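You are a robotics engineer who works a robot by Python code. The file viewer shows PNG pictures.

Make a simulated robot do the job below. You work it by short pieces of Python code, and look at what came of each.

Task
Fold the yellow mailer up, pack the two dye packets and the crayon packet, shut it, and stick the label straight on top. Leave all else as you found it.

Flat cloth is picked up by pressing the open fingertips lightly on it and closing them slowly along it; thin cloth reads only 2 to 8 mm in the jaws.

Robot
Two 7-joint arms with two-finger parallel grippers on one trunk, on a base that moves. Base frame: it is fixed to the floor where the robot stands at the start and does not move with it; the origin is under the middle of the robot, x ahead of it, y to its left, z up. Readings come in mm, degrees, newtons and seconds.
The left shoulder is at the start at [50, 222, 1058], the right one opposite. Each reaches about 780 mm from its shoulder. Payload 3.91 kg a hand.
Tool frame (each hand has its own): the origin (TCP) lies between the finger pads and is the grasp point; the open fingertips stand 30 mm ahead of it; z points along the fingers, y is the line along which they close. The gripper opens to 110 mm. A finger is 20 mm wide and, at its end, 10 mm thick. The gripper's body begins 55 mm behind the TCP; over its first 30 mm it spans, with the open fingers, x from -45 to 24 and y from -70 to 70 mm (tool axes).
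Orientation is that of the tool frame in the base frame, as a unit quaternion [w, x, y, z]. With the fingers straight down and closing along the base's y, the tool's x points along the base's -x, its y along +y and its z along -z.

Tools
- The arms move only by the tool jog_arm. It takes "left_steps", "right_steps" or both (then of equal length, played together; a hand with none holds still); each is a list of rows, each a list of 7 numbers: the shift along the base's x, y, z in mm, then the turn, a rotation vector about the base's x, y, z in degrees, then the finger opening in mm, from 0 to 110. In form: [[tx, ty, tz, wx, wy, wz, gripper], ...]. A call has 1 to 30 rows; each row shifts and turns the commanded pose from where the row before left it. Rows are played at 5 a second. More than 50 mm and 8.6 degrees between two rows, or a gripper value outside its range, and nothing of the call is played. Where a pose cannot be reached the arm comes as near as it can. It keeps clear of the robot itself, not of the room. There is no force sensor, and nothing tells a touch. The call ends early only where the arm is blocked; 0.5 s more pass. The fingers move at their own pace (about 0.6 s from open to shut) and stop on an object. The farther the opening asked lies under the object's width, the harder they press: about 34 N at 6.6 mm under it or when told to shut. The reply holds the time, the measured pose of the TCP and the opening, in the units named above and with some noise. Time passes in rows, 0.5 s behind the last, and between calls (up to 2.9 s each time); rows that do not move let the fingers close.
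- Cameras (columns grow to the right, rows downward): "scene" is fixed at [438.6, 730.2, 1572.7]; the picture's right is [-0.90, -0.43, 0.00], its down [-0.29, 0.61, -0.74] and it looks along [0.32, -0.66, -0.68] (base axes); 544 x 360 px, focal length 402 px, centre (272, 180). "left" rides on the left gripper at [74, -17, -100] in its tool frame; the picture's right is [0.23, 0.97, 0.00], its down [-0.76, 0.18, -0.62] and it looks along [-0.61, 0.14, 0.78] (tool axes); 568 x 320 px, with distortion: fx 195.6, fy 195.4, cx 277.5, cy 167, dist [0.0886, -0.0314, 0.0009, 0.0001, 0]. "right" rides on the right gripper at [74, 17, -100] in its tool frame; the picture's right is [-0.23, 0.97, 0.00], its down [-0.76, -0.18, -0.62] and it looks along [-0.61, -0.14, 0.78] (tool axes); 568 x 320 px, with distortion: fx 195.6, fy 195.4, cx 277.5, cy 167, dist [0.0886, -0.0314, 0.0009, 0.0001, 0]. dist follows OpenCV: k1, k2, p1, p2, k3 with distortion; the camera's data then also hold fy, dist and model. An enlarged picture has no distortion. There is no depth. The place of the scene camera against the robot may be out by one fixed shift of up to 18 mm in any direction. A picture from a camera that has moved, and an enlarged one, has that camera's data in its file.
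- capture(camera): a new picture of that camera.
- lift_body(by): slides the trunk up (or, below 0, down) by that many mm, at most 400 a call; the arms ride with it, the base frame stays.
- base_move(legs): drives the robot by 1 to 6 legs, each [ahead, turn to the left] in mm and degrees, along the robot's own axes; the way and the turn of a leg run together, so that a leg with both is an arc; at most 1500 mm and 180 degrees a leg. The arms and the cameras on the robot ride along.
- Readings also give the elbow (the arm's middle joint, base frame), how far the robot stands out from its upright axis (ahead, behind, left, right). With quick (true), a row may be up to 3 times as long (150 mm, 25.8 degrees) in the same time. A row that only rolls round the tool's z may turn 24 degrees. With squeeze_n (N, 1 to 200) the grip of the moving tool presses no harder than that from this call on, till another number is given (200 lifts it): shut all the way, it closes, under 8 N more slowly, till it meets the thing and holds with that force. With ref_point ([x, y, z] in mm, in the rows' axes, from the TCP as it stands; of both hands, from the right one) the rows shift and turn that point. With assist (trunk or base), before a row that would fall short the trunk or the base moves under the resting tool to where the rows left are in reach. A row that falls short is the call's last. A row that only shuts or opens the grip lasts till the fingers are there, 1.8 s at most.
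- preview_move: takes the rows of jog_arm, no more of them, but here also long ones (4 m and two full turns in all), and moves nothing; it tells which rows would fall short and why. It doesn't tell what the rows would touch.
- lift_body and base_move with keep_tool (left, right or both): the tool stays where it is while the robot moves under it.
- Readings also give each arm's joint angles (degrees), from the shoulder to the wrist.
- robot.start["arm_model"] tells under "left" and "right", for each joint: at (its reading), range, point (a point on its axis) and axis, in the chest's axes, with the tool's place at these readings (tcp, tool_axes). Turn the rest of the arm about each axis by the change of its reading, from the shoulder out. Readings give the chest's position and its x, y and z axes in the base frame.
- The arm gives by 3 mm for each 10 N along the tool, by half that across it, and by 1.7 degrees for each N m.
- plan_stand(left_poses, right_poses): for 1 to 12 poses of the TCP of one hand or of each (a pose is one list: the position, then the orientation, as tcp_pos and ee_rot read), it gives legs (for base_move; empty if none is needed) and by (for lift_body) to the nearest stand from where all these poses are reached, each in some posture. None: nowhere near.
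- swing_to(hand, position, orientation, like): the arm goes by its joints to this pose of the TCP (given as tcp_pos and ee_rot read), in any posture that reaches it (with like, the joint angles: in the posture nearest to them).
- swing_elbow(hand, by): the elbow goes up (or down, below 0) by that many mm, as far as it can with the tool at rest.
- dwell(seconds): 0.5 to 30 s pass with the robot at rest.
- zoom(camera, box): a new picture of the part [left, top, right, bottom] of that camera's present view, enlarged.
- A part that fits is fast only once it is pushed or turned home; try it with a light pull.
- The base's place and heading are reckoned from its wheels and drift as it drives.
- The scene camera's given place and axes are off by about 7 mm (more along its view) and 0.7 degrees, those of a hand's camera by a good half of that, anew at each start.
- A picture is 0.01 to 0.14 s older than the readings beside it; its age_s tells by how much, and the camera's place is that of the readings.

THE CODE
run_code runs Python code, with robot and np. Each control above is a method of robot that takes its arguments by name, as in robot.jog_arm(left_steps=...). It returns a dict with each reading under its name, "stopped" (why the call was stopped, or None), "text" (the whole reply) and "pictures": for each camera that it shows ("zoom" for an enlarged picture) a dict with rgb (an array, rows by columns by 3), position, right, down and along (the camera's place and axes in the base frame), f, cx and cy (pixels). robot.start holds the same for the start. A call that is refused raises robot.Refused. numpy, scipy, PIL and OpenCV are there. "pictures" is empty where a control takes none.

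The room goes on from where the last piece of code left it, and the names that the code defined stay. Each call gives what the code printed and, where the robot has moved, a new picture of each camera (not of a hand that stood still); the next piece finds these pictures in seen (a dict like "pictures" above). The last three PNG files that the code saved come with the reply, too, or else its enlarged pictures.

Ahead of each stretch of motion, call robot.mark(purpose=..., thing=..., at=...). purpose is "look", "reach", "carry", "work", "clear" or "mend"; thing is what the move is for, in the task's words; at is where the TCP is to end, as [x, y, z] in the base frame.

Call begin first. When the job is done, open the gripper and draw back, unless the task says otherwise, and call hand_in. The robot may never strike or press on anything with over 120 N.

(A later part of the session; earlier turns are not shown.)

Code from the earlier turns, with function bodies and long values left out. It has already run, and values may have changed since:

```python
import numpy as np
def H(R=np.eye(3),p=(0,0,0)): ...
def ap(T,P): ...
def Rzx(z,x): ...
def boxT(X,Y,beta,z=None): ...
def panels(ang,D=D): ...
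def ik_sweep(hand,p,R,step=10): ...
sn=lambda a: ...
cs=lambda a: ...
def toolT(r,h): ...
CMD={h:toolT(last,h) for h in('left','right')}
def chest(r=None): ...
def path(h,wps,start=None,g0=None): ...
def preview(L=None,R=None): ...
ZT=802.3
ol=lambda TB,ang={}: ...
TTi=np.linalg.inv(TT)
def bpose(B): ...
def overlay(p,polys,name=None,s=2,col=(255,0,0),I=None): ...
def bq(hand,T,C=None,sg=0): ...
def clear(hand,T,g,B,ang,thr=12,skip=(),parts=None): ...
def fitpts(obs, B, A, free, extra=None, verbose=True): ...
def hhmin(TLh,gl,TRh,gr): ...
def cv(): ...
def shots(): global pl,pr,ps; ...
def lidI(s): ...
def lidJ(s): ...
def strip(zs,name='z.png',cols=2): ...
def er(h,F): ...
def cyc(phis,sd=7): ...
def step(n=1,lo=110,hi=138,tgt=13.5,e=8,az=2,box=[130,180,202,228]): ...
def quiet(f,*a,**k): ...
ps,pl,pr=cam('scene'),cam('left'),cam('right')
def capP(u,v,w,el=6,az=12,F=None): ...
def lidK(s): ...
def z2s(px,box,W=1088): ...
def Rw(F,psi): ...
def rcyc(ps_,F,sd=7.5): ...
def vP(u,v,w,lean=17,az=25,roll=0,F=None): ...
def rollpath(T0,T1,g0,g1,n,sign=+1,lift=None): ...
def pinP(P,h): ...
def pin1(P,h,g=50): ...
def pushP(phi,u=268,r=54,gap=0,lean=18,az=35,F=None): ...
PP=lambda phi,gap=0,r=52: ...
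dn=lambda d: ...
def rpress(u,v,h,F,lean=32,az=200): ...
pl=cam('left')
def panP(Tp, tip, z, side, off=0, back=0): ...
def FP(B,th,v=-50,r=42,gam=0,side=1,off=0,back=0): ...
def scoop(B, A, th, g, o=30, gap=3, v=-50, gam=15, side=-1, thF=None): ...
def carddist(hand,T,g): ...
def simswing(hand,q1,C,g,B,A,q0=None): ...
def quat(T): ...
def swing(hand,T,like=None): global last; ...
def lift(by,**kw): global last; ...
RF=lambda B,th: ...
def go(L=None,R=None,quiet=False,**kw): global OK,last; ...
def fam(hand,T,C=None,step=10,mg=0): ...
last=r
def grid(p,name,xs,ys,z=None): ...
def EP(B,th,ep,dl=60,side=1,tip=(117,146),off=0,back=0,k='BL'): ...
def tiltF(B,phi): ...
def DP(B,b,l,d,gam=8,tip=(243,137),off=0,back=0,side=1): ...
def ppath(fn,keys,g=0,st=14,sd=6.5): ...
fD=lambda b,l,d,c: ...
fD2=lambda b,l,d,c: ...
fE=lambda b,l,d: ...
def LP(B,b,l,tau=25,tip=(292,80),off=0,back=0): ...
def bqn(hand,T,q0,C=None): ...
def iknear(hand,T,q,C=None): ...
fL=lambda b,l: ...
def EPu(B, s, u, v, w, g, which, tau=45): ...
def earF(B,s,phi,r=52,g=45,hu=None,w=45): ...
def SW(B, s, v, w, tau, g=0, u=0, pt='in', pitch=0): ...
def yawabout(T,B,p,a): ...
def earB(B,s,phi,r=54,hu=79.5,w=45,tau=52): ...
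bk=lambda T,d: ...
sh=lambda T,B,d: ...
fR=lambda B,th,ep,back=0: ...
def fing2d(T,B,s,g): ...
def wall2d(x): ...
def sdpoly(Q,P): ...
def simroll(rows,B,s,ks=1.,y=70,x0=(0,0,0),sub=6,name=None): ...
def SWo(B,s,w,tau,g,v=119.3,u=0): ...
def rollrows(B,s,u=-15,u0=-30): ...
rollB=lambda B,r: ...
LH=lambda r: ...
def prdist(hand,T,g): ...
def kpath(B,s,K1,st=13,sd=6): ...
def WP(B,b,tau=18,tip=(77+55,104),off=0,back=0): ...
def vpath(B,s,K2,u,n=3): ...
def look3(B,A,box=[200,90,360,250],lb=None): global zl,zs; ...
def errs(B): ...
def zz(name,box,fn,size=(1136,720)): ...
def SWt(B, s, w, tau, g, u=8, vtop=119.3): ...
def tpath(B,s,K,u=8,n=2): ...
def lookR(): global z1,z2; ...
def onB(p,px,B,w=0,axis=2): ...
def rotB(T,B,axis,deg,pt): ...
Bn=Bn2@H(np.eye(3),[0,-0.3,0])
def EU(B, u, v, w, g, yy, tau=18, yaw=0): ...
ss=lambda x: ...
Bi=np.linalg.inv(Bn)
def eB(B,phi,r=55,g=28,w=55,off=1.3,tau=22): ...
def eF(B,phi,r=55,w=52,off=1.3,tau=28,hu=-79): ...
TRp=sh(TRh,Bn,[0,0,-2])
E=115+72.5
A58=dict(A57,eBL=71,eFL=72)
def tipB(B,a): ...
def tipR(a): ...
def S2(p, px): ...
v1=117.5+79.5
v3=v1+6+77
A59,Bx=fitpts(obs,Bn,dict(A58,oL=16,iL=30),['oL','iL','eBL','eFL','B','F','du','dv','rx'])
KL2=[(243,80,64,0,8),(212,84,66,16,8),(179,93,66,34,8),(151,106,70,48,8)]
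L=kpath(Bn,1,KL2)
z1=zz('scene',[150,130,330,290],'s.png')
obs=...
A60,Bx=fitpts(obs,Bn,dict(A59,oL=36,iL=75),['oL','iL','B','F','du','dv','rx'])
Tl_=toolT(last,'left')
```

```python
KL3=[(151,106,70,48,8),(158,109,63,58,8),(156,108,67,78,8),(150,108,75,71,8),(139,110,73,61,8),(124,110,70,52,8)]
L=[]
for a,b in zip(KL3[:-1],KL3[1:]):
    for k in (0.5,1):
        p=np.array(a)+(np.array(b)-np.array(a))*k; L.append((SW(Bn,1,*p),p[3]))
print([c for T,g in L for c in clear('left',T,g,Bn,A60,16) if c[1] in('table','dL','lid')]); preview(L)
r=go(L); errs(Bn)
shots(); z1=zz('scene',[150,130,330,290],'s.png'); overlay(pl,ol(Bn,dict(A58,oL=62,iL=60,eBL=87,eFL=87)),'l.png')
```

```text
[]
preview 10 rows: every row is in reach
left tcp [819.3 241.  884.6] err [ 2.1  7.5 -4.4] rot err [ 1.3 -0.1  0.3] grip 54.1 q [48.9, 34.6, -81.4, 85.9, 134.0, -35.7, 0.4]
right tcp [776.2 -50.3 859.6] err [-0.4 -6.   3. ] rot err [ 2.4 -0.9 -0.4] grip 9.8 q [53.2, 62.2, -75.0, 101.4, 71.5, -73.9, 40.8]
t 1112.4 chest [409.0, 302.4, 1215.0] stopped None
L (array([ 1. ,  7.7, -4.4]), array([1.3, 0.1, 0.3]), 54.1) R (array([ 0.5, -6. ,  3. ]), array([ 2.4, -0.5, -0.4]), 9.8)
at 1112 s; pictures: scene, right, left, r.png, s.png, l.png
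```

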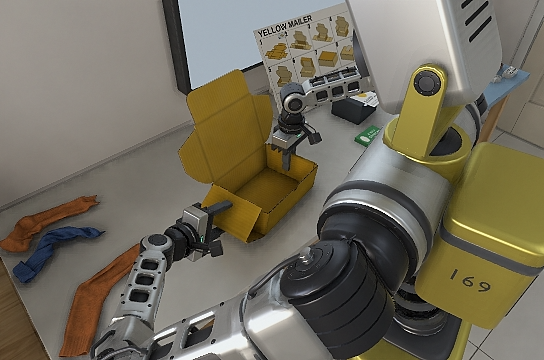

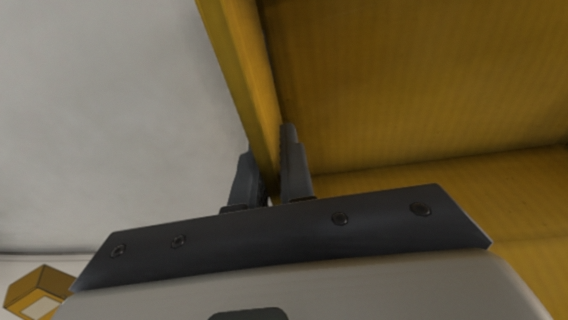

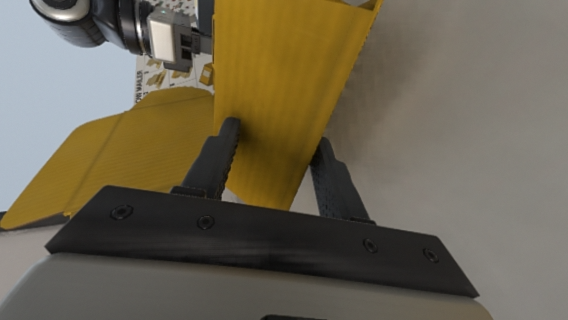

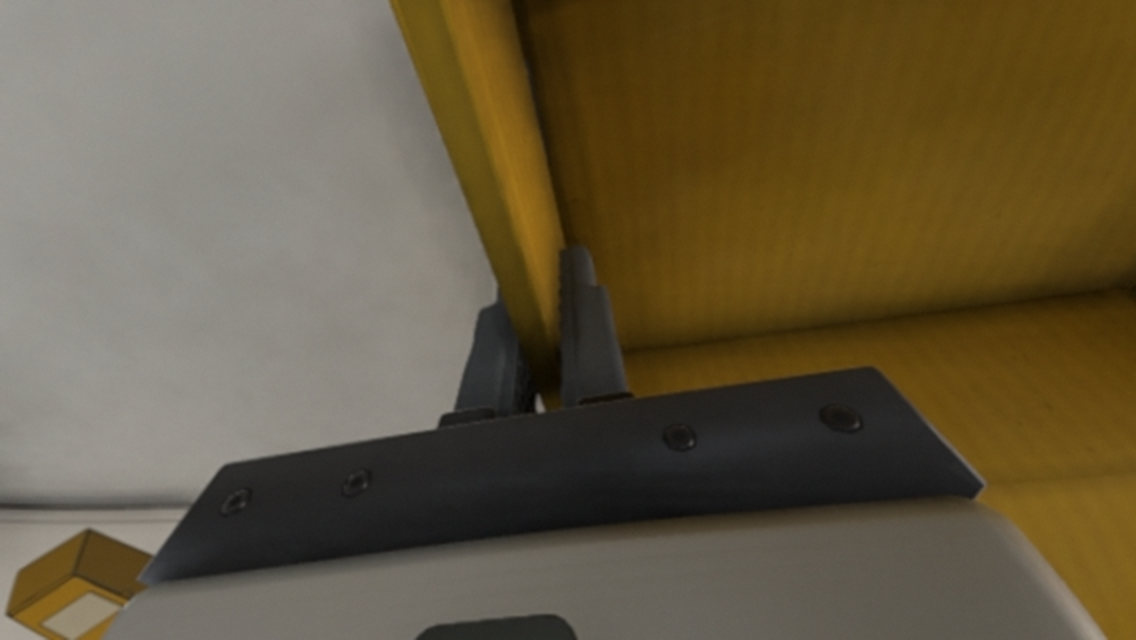

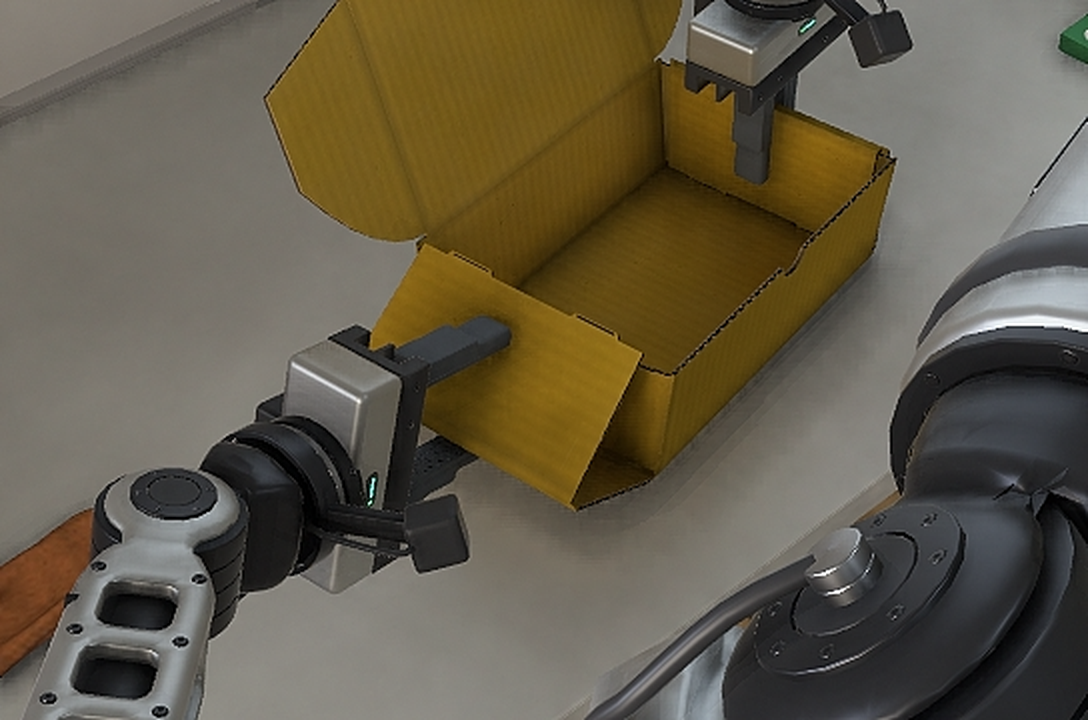

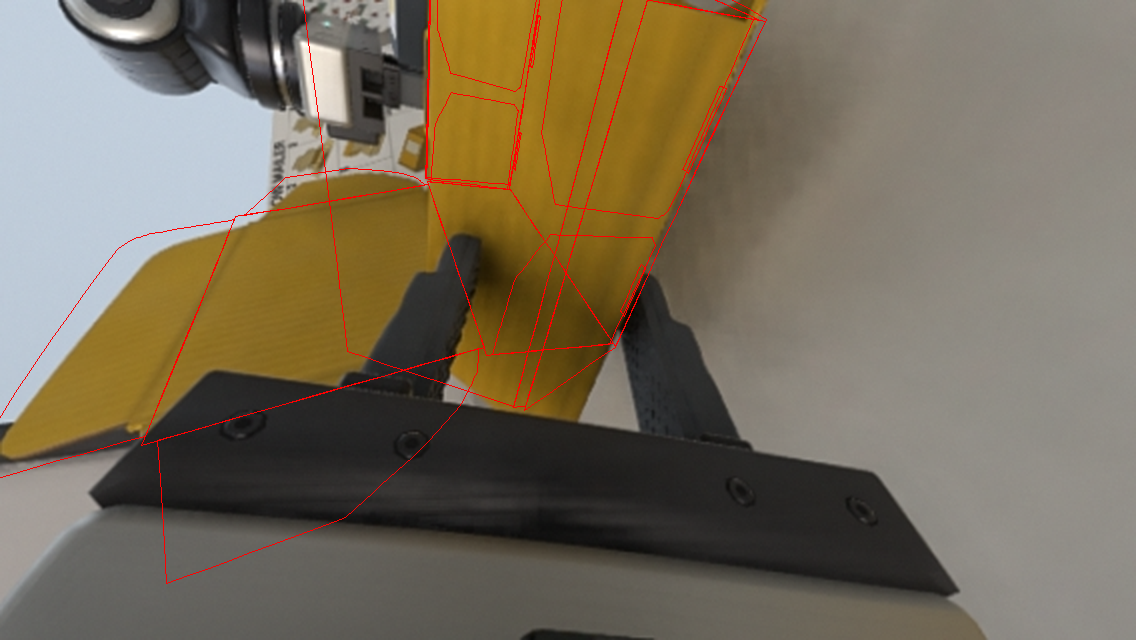

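```python
z2=zz('scene',[230,190,290,250],'a.png')
robot.mark(purpose='mend',thing='yellow mailer: unload the jammed left wall',at=[float(x) for x in L[5][0][:3,3]])
r=go([L[8],L[7],L[6],L[5]]); errs(Bn)
shots(); z1=zz('scene',[150,130,330,290],'s.png'); z3=zz('scene',[230,195,290,255],'b.png'); z2=zz('right',[440,0,568,190],'c.png')
```

```text
left tcp [821.8 260.4 873.8] err [ 0.8  0.9 -0.6] rot err [-0.2  0.1 -0. ] grip 70.7 q [41.9, 34.6, -74.8, 80.9, 141.8, -42.5, -12.2]
right tcp [776.8 -42.9 859.6] err [0.2 1.4 3. ] rot err [ 0.2 -0.6 -0.1] grip 8.6 q [53.9, 60.7, -75.8, 102.2, 69.1, -76.0, 43.4]
t 1113.7 chest [408.7, 302.8, 1214.8] stopped None
L (array([ 0.6,  1. , -0.6]), array([-0.3,  0.1, -0. ]), 70.7) R (array([0. , 1.4, 3. ]), array([ 0.3, -0.6, -0.1]), 8.6)
at 1114 s; pictures: scene, right, left, s.png, b.png, c.png
```

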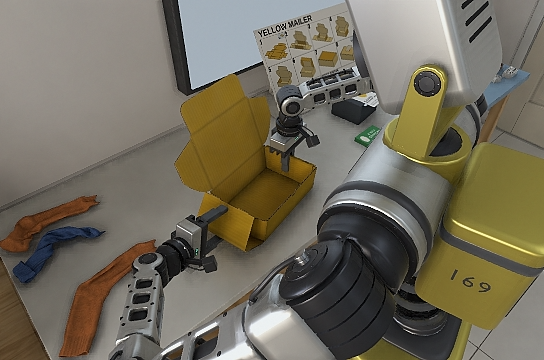

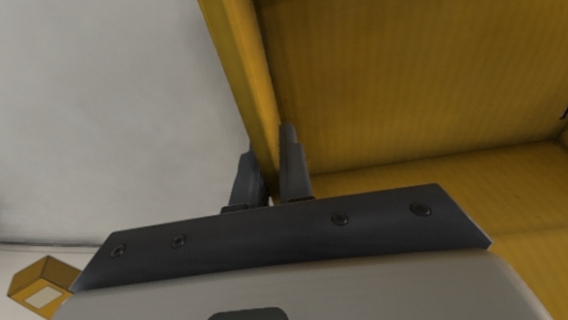

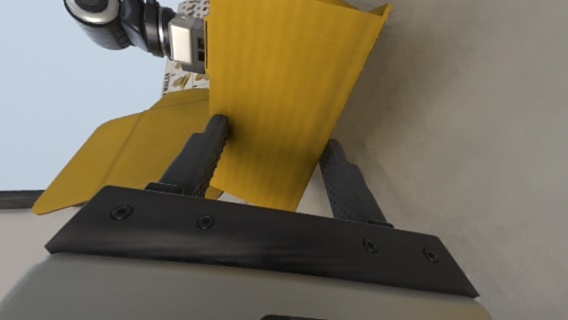

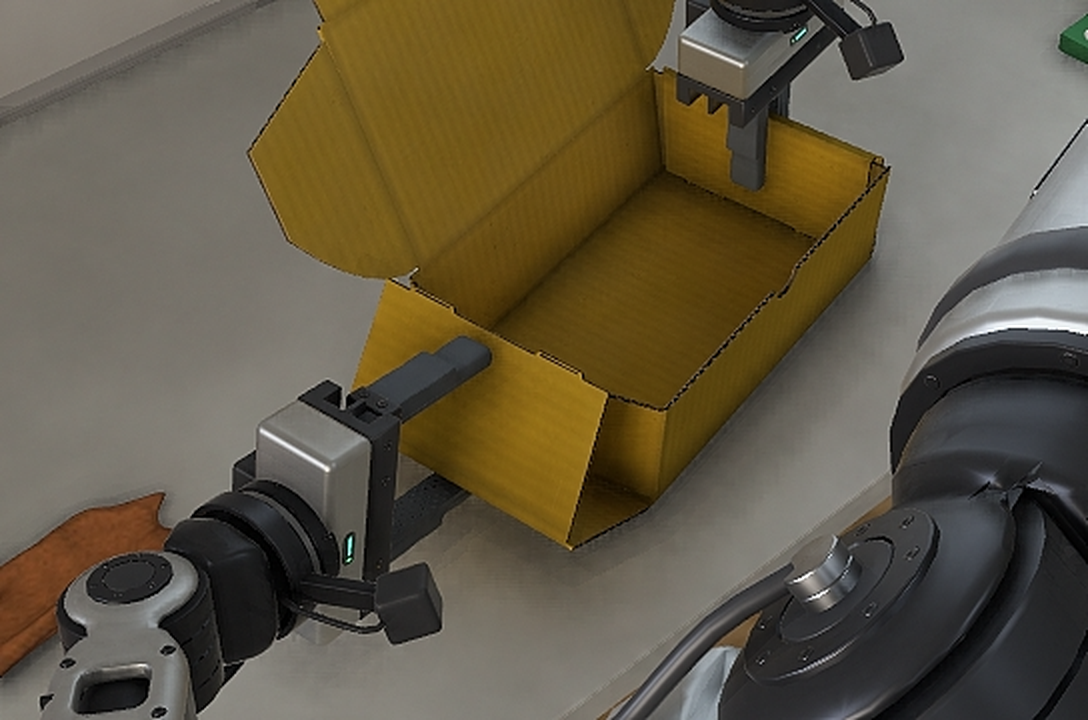

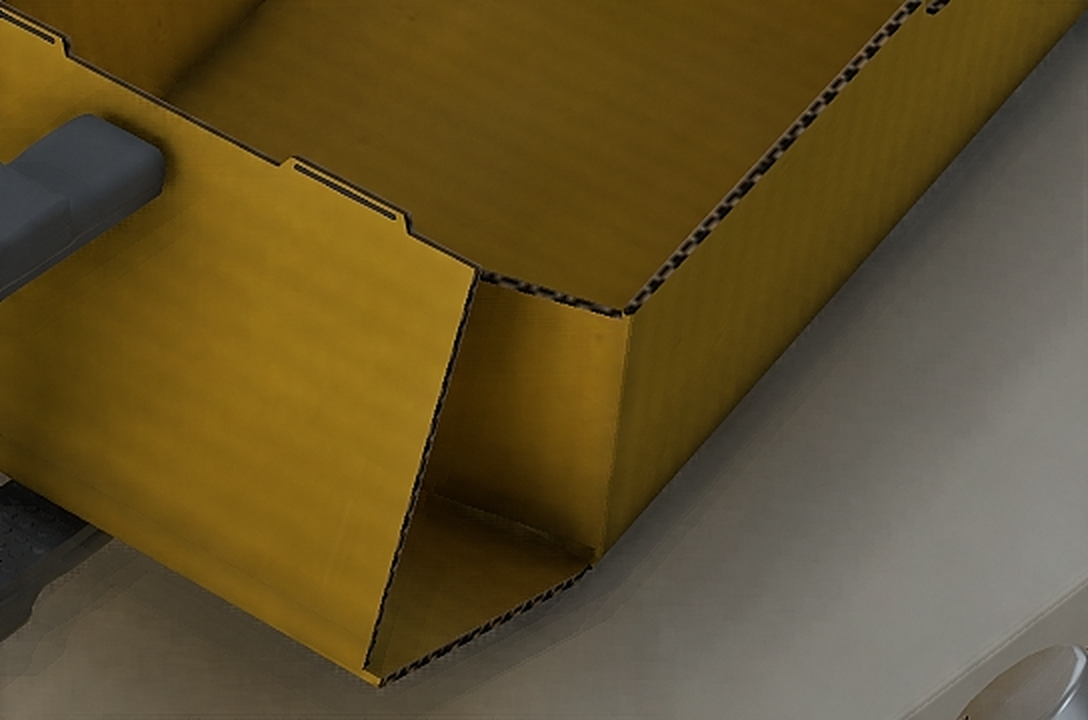

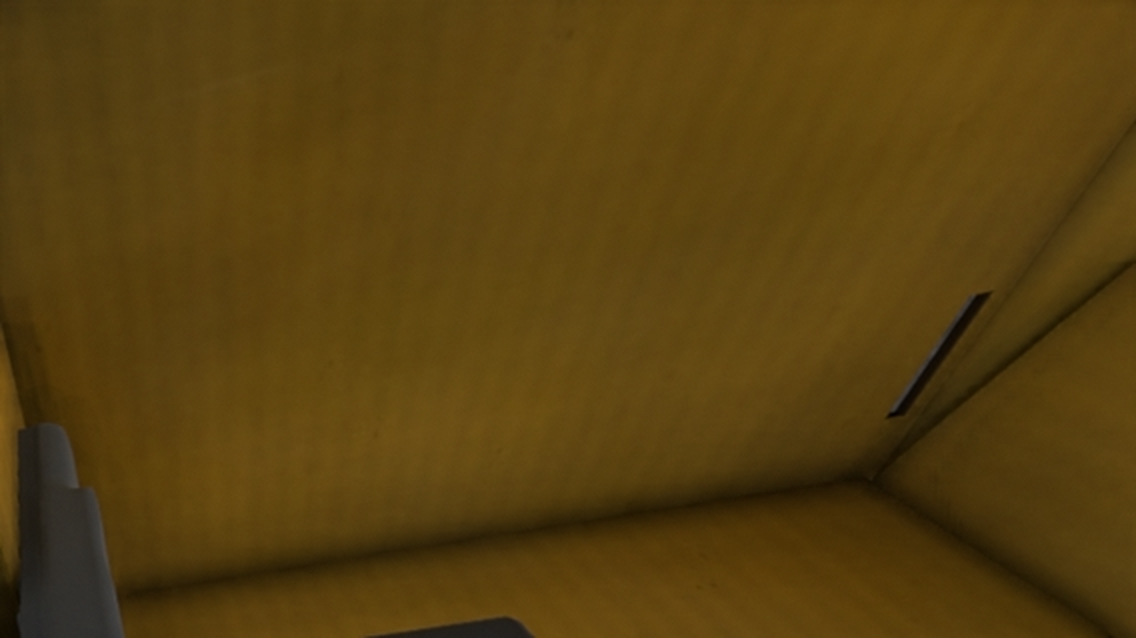

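```python
def HK(B,v,w,tau=52,u=0,camup=True):
    # right hand hooking both left ears from inside: closing line along u; lower tip corner at (v,w)
    z=np.array([0,sn(tau),-cs(tau)]); xu=np.array([0,cs(tau),sn(tau)]); R=Rzx(z,xu if camup else -xu)
    return B@H(R,np.array([u,v,w],float)-30*z+10*xu)
qR=last['right_joint angles']; print(qR)
for cu in (True,False):
    for k in [(137,72),(110,60)]:
        T=HK(Bn,*k,camup=cu); print(cu,k,bqn('right',T,qR),bq('right',T,sg=-1),bq('right',T,sg=1))
T=HK(Bn,120,65); Tl=np.linalg.inv(chest())@T
for m,q,e in ik_sweep('right',Tl[:3,3],Tl[:3,:3],12):
    if q[5]<0 and m>2: print('  ',int(m),q.round().astype(int).tolist(),ap(TTi@chest(),e).round())
```

```text
[53.9, 60.7, -75.8, 102.2, 69.1, -76.0, 43.4]
True (137, 72) (42, [67, 48, -99, 101, 120, -31, 114]) (38, [72, 48, -105, 101, 125, -28, 110]) (28, [82, 45, -119, 101, -37, 22, -82])
True (110, 60) (44, [59, 52, -90, 100, 118, -36, 110]) (32, [71, 51, -106, 100, 132, -29, 101]) (26, [82, 48, -121, 100, -30, 24, -92])
False (137, 72) None (38, [72, 48, -105, 101, 125, -28, -70]) (28, [82, 45, -119, 101, -37, 22, 98])
False (110, 60) None (32, [71, 51, -106, 100, 132, -29, -79]) (26, [82, 48, -121, 100, -30, 24, 88])
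   12 [11, 1, 1, 101, 55, -102, 107] [444. 247. 927.]
   5 [11, -8, 9, 101, 45, -109, 101] [435. 290. 930.]
   20 [80, 47, -117, 101, 143, -25, 95] [ 629.   90. 1170.]
   40 [67, 50, -100, 101, 124, -31, 108] [ 610.   75. 1133.]
   43 [53, 50, -81, 101, 110, -40, 116] [ 589.   69. 1094.]
   43 [40, 47, -63, 101, 100, -49, 119] [ 566.   72. 1057.]
   43 [29, 42, -48, 101, 92, -58, 120] [ 541.   84. 1021.]
   43 [21, 35, -35, 101, 85, -67, 120] [518. 104. 990.]
   38 [16, 28, -24, 101, 77, -77, 119] [495. 132. 964.]
   29 [13, 19, -15, 101, 70, -86, 116] [475. 166. 944.]
   20 [11, 10, -7, 101, 63, -94, 112] [457. 205. 932.]
at 1114 s; pictures: none, as the robot has not moved
```

```python
def LO(B,v,w,tau=72,g=110,u=8): return SW(B,1,v,w,tau,g,u,'outpad')
L=[(LO(Bn,171.5,29.3,74,90),90),(LO(Bn,172,28.5,72,110),110)]
Tup=SW(Bn,-1,116.3,100,0,0,8,'mid'); Tpre=HK(Bn,92,100)
R=[(TRp,0)]*2+[(sh(TRp,Bn,[0,0,3]),0),(sh(TRp,Bn,[0,0,3]),26)]+path('right',[(Tup,30,38),(Tpre,70,40,8.3)],start=sh(TRp,Bn,[0,0,3]),g0=26)
A61=dict(A60,oL=29,iL=48,eBL=75,eFL=78,B=84,F=85)
for T,g in R[4:]:
    c=clear('right',T,g,Bn,A61,20)
    if c: print(np.round(ap(Bi,T[:3,3])),c)
print(len(R),hhmin(L[-1][0],110,Tpre,70)); preview(L,R)
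robot.mark(purpose='reach',thing='yellow mailer: the two left ears, to hold them in',at=[float(x) for x in Tpre[:3,3]])
r=go(L,R); errs(Bn)
shots(); z1=zz('scene',[150,130,330,290],'s.png'); overlay(pr,ol(Bn,A61),'r.png')
```

```text
[   8. -116.   94.] [('f+', 'eFR', 15), ('f+', 'eBR', 13), ('f+', 'oR', 15), ('f+', 'sR', 9), ('f+', 'iR', 9), ('f-', 'eFR', 17), ('f-', 'eBR', 15), ('f-', 'oR', 13), ('f-', 'sR', 13), ('f-', 'iR', 19)]
[   7. -102.  130.] [('f-', 'oR', 19), ('f-', 'sR', 19), ('f-', 'iR', 20)]
[  7. -87. 129.] [('f-', 'oR', 17), ('f-', 'sR', 16), ('f-', 'iR', 16)]
19 41.54006688343191
preview 19 rows: every row is in reach
left tcp [820.8 252.1 892.5] err [ 0.8 -0.3 -0.2] rot err [-0.2  0.1  0. ] grip 109.9 q [46.4, 36.1, -78.1, 85.8, 138.2, -38.5, -4.7]
right tcp [796.3 145.4 929. ] err [ 0.  -0.3  0. ] rot err [-0.1  0.1  0.1] grip 69.7 q [43.9, 54.0, -63.7, 104.6, 106.2, -50.3, 118.8]
t 1118.2 chest [408.9, 302.4, 1215.3] stopped None
L (array([ 0.9, -0.1, -0.2]), array([-0.2,  0.1,  0. ]), 109.9) R (array([ 0.1, -0.3,  0. ]), array([-0.1,  0.1,  0.1]), 69.7)
at 1118 s; pictures: scene, right, left, l.png, s.png, r.png
```

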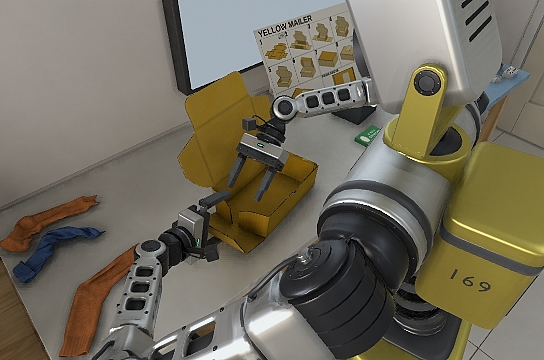

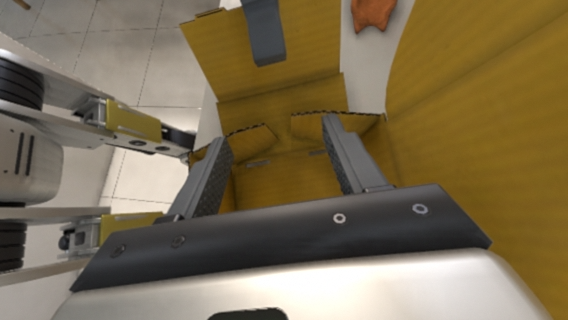

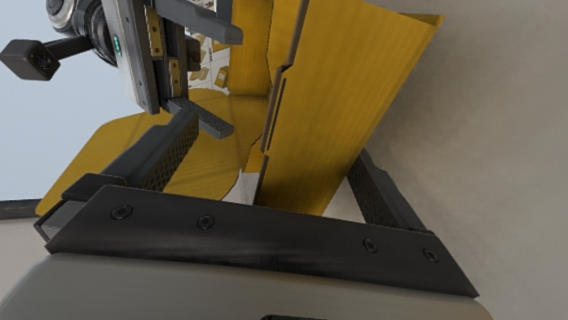

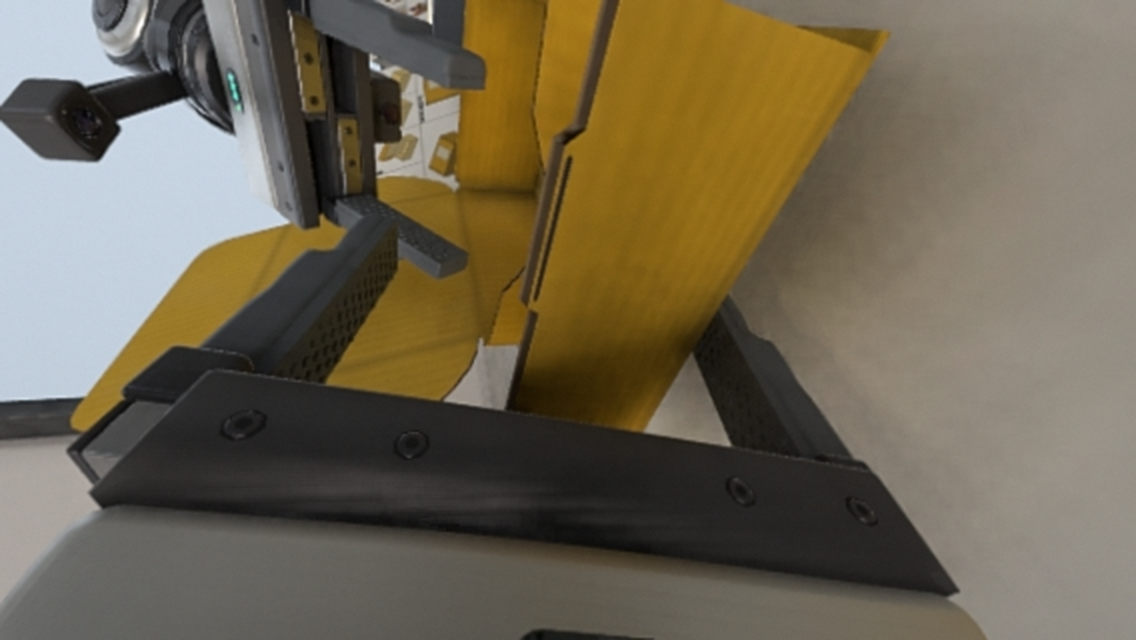

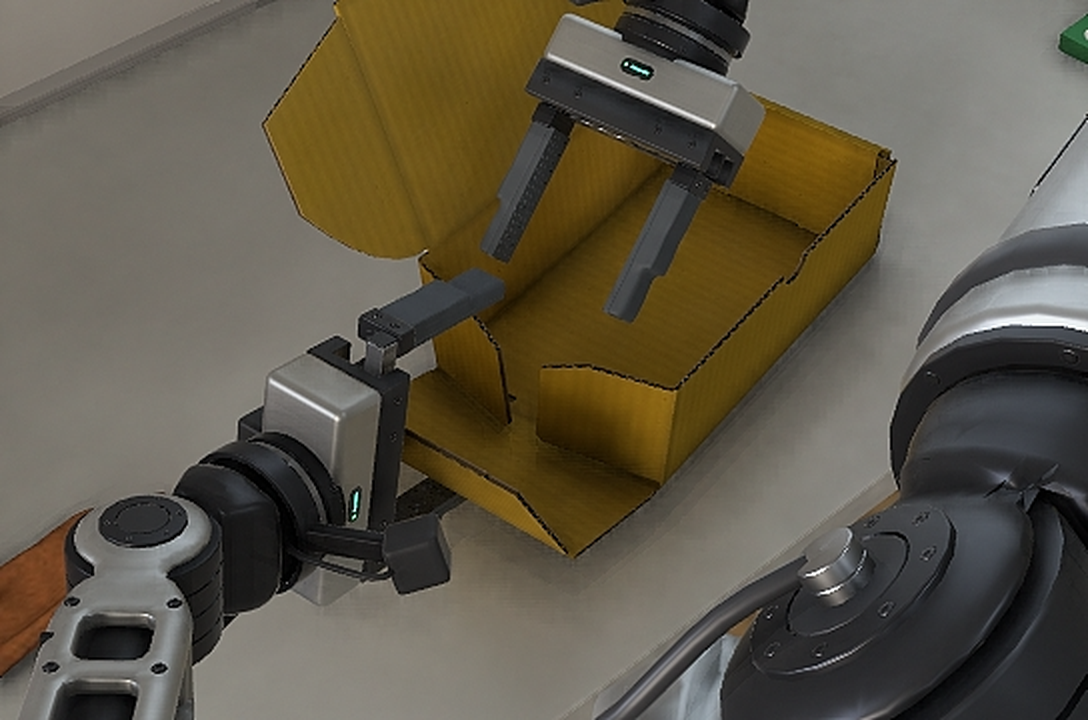

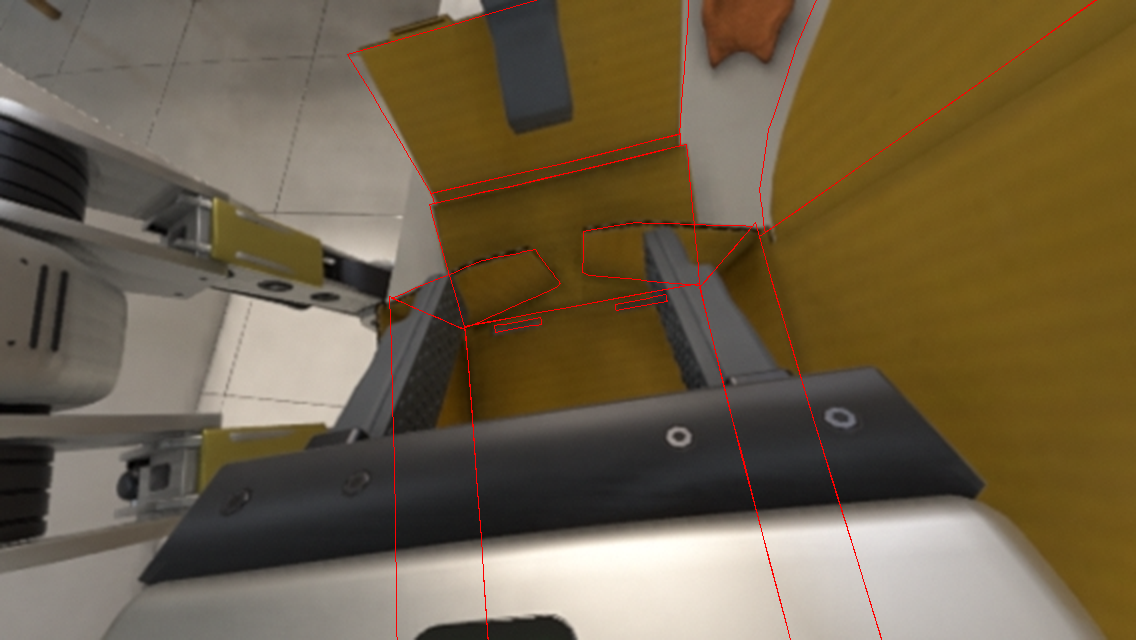

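```python
obs=[(z1,(572,558),'oL',(-77.5,v1)),(z1,(660,486),'base',(-77,117.5)),(z1,(436,367),'base',(77,117.5)),(z1,(679,391),'F',(-154.5,115)),(z1,(894,160),'F',(-154.5,-115)),(z1,(878,250),'base',(-77,-117.5)),
(z1,(420,258),'B',(155.5,115)),(z1,(541,369),'eFL',(-137,E)),(z1,(503,352),'eBL',(137,E)),(z1,(510,420),'eBL',(82,E)),(z1,(517,491),'iL',(-71,v3)),
(pr,(357,50),'iL',(-71,v3)),(pr,(433,206),'oL',(-77.5,v1)),(pr,(687,146),'oL',(77.5,v1)),(pr,(531,250),'eFL',(-137,E)),(pr,(581,230),'eBL',(137,E)),(pr,(772,238),'B',(155.5,115)),(pr,(517,328),'base',(-40.4,112.5)),(pr,(467,330),'base',(-77,115))]
A62,Bx=fitpts(obs,Bn,A61,['oL','iL','B','F','eBL','eFL','du','dv','dw','db','rx'])
overlay(pr,ol(Bx,A62),'r.png')
Pn=panels(A62)
for k,m in(('eFL',-1),('eBL',1)): print(k,[np.round(ap(Bi@Bx@Pn[k][0],(m*(77+75.5-3.5*r_/48.5),115+r_,0)),1) for r_ in (30,40,48)])
print(np.round(ap(Bi@Bx,(0,117.5,0)),1),np.round(ap(Bi@Bx,(0,-117.5,0)),1))
```

```text
{'oL': 15.3, 'iL': 51.9, 'B': 83.9, 'F': 84.6, 'eBL': 72.5, 'eFL': 74.3, 'du': 1.3, 'dv': -3.9, 'dw': 3.7, 'db': 0.1, 'rx': 2.9} res [ 2. -4. -0.  1.  1.  1. -4. -2.  2.  0. -1.  1.  1.  1.  2. -1. -4. -4.  1.  5. -0. -0.  4.  1.  1. -1. -0. -0. -0. -2.  5.  1. -4. -8. -1. -1. -5.
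  3.]
eFL [array([-54.1, 115.2,  85.5]), array([-44.5, 117.9,  85.8]), array([-36.8, 120.1,  86.1])]
eBL [array([ 57.3, 116.3,  85.8]), array([ 47.8, 119.3,  86.2]), array([ 40.1, 121.7,  86.6])]
[  1.  113.5   9.6] [   1.5 -121.2   -2.2]
at 1118 s; pictures: r.png
```

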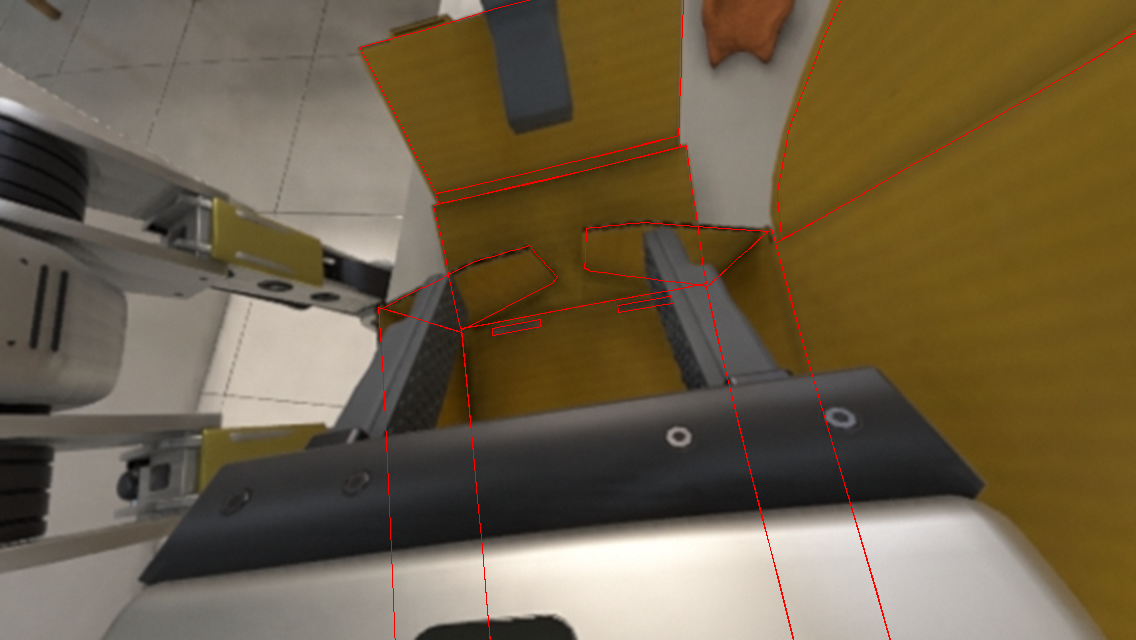

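```python
Bn=Bn@H(np.eye(3),[1.3,-1,0]); Bi=np.linalg.inv(Bn)
KH=[(130,92),(133,78),(133,66),(126,62),(120,60.5),(114,59.5)]
R=path('right',[(HK(Bn,*KH[0]),70,22)])+[(HK(Bn,*k),70) for k in KH[1:]]
print([round(hhmin(CMD['left'],110,T,70)) for T,g in R]); print(clear('right',R[-1][0],70,Bn,dict(A62,oL=28,eFL=105,eBL=105,B=90,F=90),15))
robot.mark(purpose='work',thing='yellow mailer: hold both left ears in',at=[float(x) for x in R[-1][0][:3,3]])
r=go(None,R); errs(Bn)
shots(); z1=zz('scene',[150,130,330,290],'s.png'); overlay(pr,ol(Bn,dict(A62,oL=28,eFL=105,eBL=105,B=90,F=90)),'r.png')
```

```text
[32, 26, 33, 41, 48, 52, 56]
[('f+', 'eBL', 0), ('f-', 'eFL', 0), ('body', 'F', 10), ('body', 'B', 9), ('body', 'lid', 8)]
left tcp [820.6 252.3 892.4] err [ 0.6 -0.1 -0.3] rot err [-0.2  0.1  0. ] grip 109.9 q [46.4, 36.1, -78.2, 85.8, 138.1, -38.5, -4.6]
right tcp [800.9 166.9 890.8] err [0.3 0.7 2.3] rot err [ 0.  -0.2  0.1] grip 69.7 q [41.1, 48.3, -65.4, 99.5, 102.9, -47.6, 116.5]
t 1120.1 chest [408.7, 302.6, 1215.3] stopped None
L (array([ 0.6,  0. , -0.3]), array([-0.2,  0.1,  0. ]), 109.9) R (array([0.2, 0.7, 2.3]), array([ 0.1, -0.2,  0.1]), 69.7)
at 1120 s; pictures: scene, right, l.png, s.png, r.png
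```

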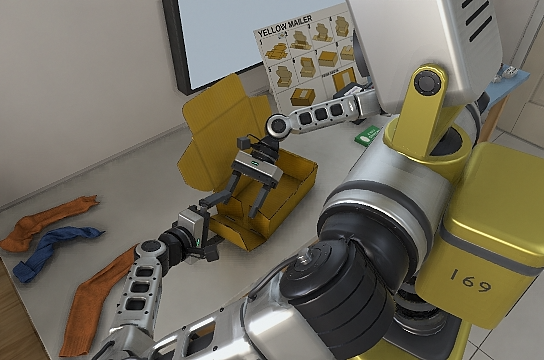

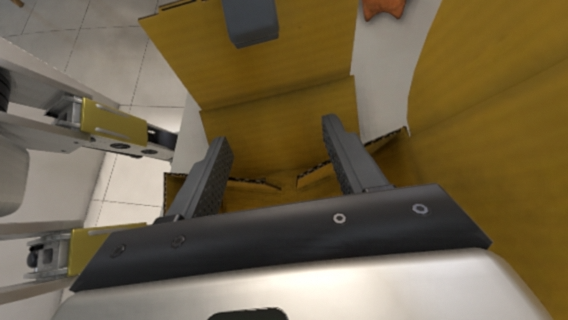

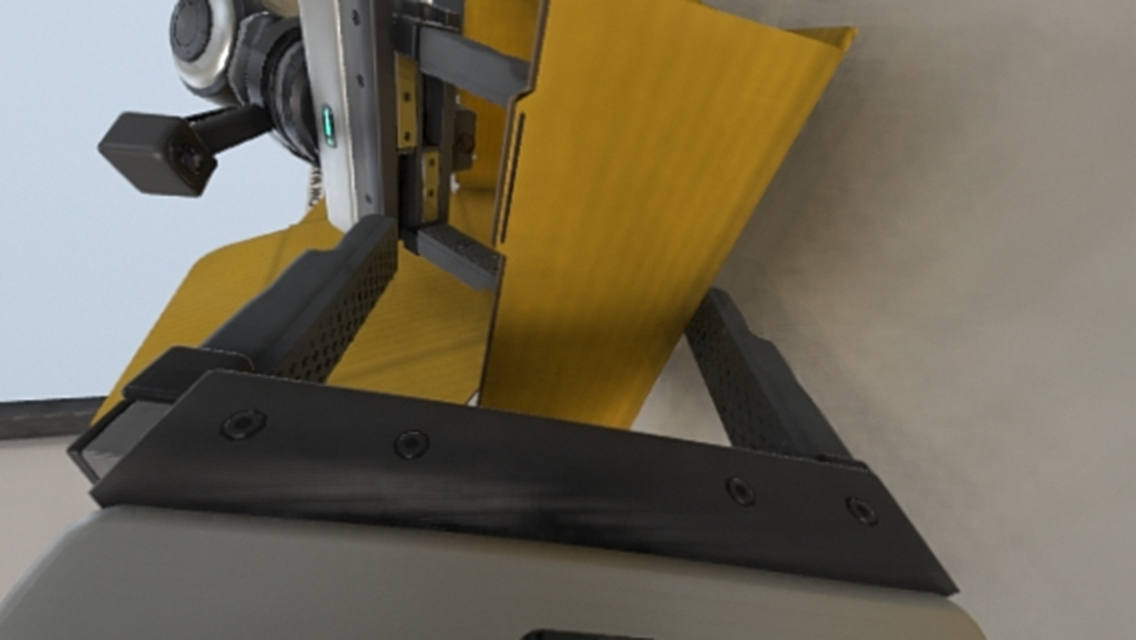

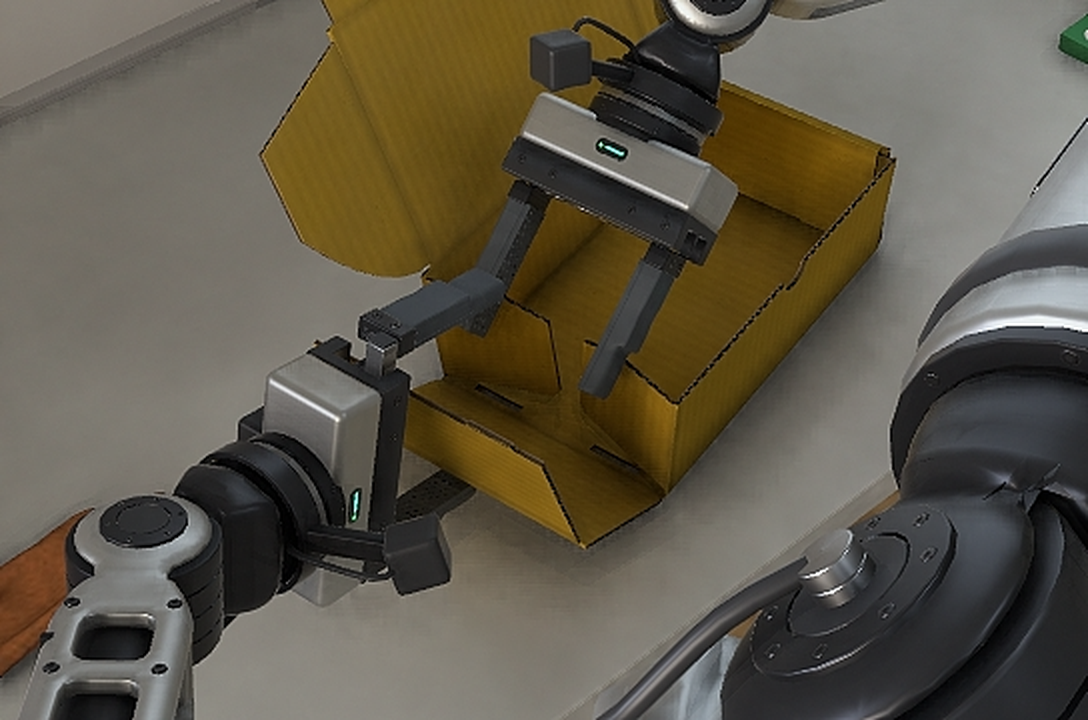

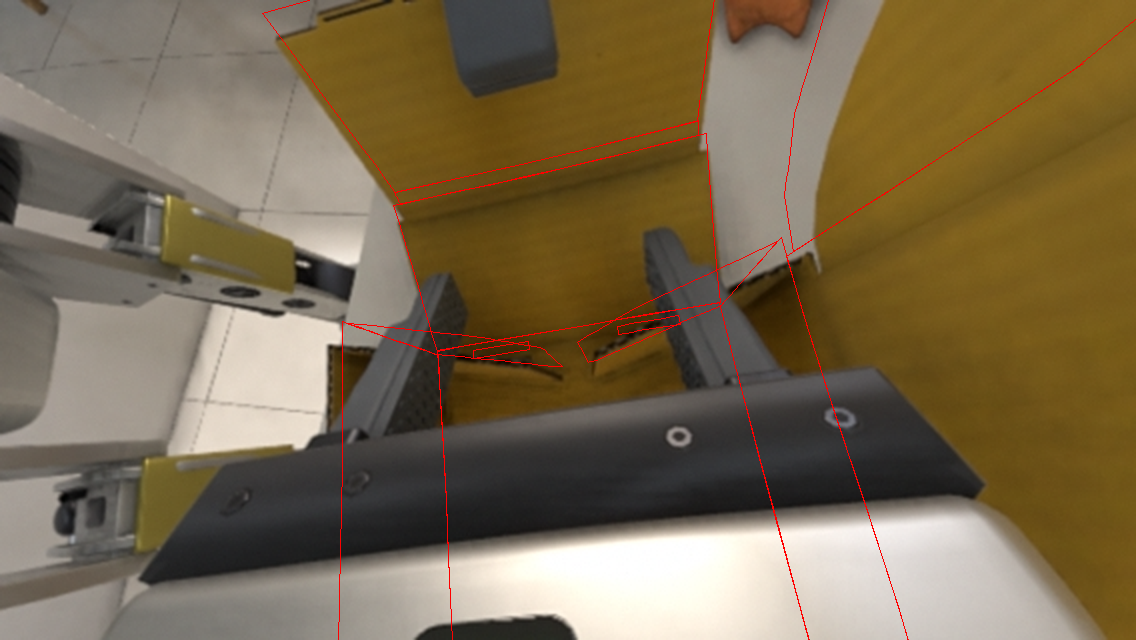

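```python
obs=[(z1,(584,548),'oL',(-77.5,v1)),(z1,(663,497),'base',(-77,117.5)),(z1,(443,376),'base',(77,117.5)),(z1,(680,403),'F',(-154.5,115)),(z1,(894,158),'F',(-154.5,-115)),(z1,(881,246),'base',(-77,-117.5)),
(z1,(425,274),'B',(155.5,115)),(z1,(585,343),'eFL',(-137,E)),(z1,(549,321),'eBL',(137,E)),(z1,(543,461),'iL',(-71,v3)),
(pr,(277,39),'iL',(-71,v3)),(pr,(399,222),'oL',(-77.5,v1)),(pr,(708,148),'oL',(77.5,v1)),(pr,(561,377),'eFL',(-137,E)),(pr,(594,356),'eBL',(137,E)),(pr,(812,255),'B',(155.5,115)),(pr,(330,347),'F',(-154.5,115))]
A63,Bx=fitpts(obs,Bn,dict(A62,oL=28,eFL=105,eBL=105),['oL','iL','B','F','eBL','eFL','du','dv','dw','db','rx'])
print(np.round(ap(Bi@Bx,(0,117.5,0)),1),np.round(bpose(Bx),1))
def flat(Bx):
    X,Y,ya,_=bpose(Bx); return boxT(X,Y,ya,ZT+1.3)
Bn=flat(Bx); Bi=np.linalg.inv(Bn)
print(np.round(ap(Bi@CMD['left'],(0,0,30)),1)); 
for P in fing2d(CMD['left'],Bn,1,110)[:2]: print(np.round(P[0]))
def onwall(th,r): return (117.5+r*cs(th)+1.3*sn(th),r*sn(th)-1.3*cs(th))
for th,r_ in [(30,66),(45,65),(60,64),(72,62),(84,60)]:
    T=LO(Bn,*onwall(th,r_),72); A=dict(A63,oL=th)
    print(th,np.round(onwall(th,r_)),round(hhmin(T,110,CMD['right'],70)),clear('left',T,110,Bn,A,14),clear('right',CMD['right'],70,Bn,A,10,skip=('eFL','eBL','F','B','lid')))
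```

```text
{'oL': 25.4, 'iL': 52.1, 'B': 84.4, 'F': 85.4, 'eBL': 103.7, 'eFL': 105.5, 'du': 0.5, 'dv': -7.0, 'dw': -2.0, 'db': 0.3, 'rx': 0.4} res [ -0.  -4.   1.  -3.   0.   0.  -6.  -2.   0.   1.  -2.   1.  -1.  -1.   3.  -5.  -1.  -1.  -2.   1.  -1.   2.  -1.  -1.  -2.   2. -31.  -5.   2.
  -1.  -5.   2.   4.  -1.]
[ -0.  110.5  -1.2] [703.5 355.4  14.3 801.6]
[  6.9 163.   80.8]
[180.  29.]
[146. 133.]
30 [175.  32.] 56 [('f+', 'oL', 1), ('f+', 'sL', 4), ('f+', 'iL', 8)] []
45 [164.  45.] 46 [('f+', 'oL', 1), ('f+', 'sL', 8), ('f+', 'iL', 13)] []
60 [151.  55.] 31 [('f+', 'oL', 1), ('f+', 'sL', 11)] []
72 [138.  59.] 22 [('f+', 'oL', 1)] [('f+', 'oL', 8), ('f+', 'sL', 9), ('f-', 'oL', 8), ('f-', 'sL', 9), ('f-', 'iL', 10)]
84 [125.  60.] 17 [('f+', 'oL', 1)] [('f+', 'oL', 0), ('f+', 'sL', 1), ('f+', 'iL', 2), ('f-', 'oL', 0), ('f-', 'sL', 0), ('f-', 'iL', 2), ('body', 'iL', 0)]
at 1120 s; pictures: none, as the robot has not moved
```

```python
ths=np.linspace(25,83,8)[1:]
L=[(LO(Bn,*onwall(th,np.interp(th,[25,83],[68,62])),72),110) for th in ths]
TH0=CMD['right']; R=[(sh(TH0,Bn,[0,-7*min(1,k/3),-1*min(1,k/1)]),70) for k in range(1,5)]
robot.mark(purpose='work',thing='yellow mailer: raise the left side wall over the ears',at=[float(x) for x in L[-1][0][:3,3]])
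r=go(L,R); errs(Bn)
shots(); z1=zz('scene',[150,130,330,290],'s.png'); overlay(pr,ol(Bn,dict(A63,oL=82,eFL=113,eBL=113)),'r.png')
```

```text
left tcp [815.2 198.7 926.8] err [ 1.8 -0.4  1.2] rot err [-0.2  0.2 -0.3] grip 109.9 q [53.5, 30.8, -83.6, 88.8, 135.6, -31.0, 4.6]
right tcp [799.2 159.6 887.1] err [-0.4  0.3 -0.4] rot err [-0.1  0.1  0.2] grip 69.7 q [40.5, 49.2, -64.9, 99.2, 103.8, -48.0, 115.1]
t 1121.8 chest [408.9, 302.4, 1215.1] stopped None
L (array([ 1.9, -0.2,  1.2]), array([-0.2,  0.2, -0.3]), 109.9) R (array([-0.5,  0.2, -0.4]), array([-0.1,  0.1,  0.2]), 69.7)
at 1122 s; pictures: scene, right, left, l.png, s.png, r.png
```

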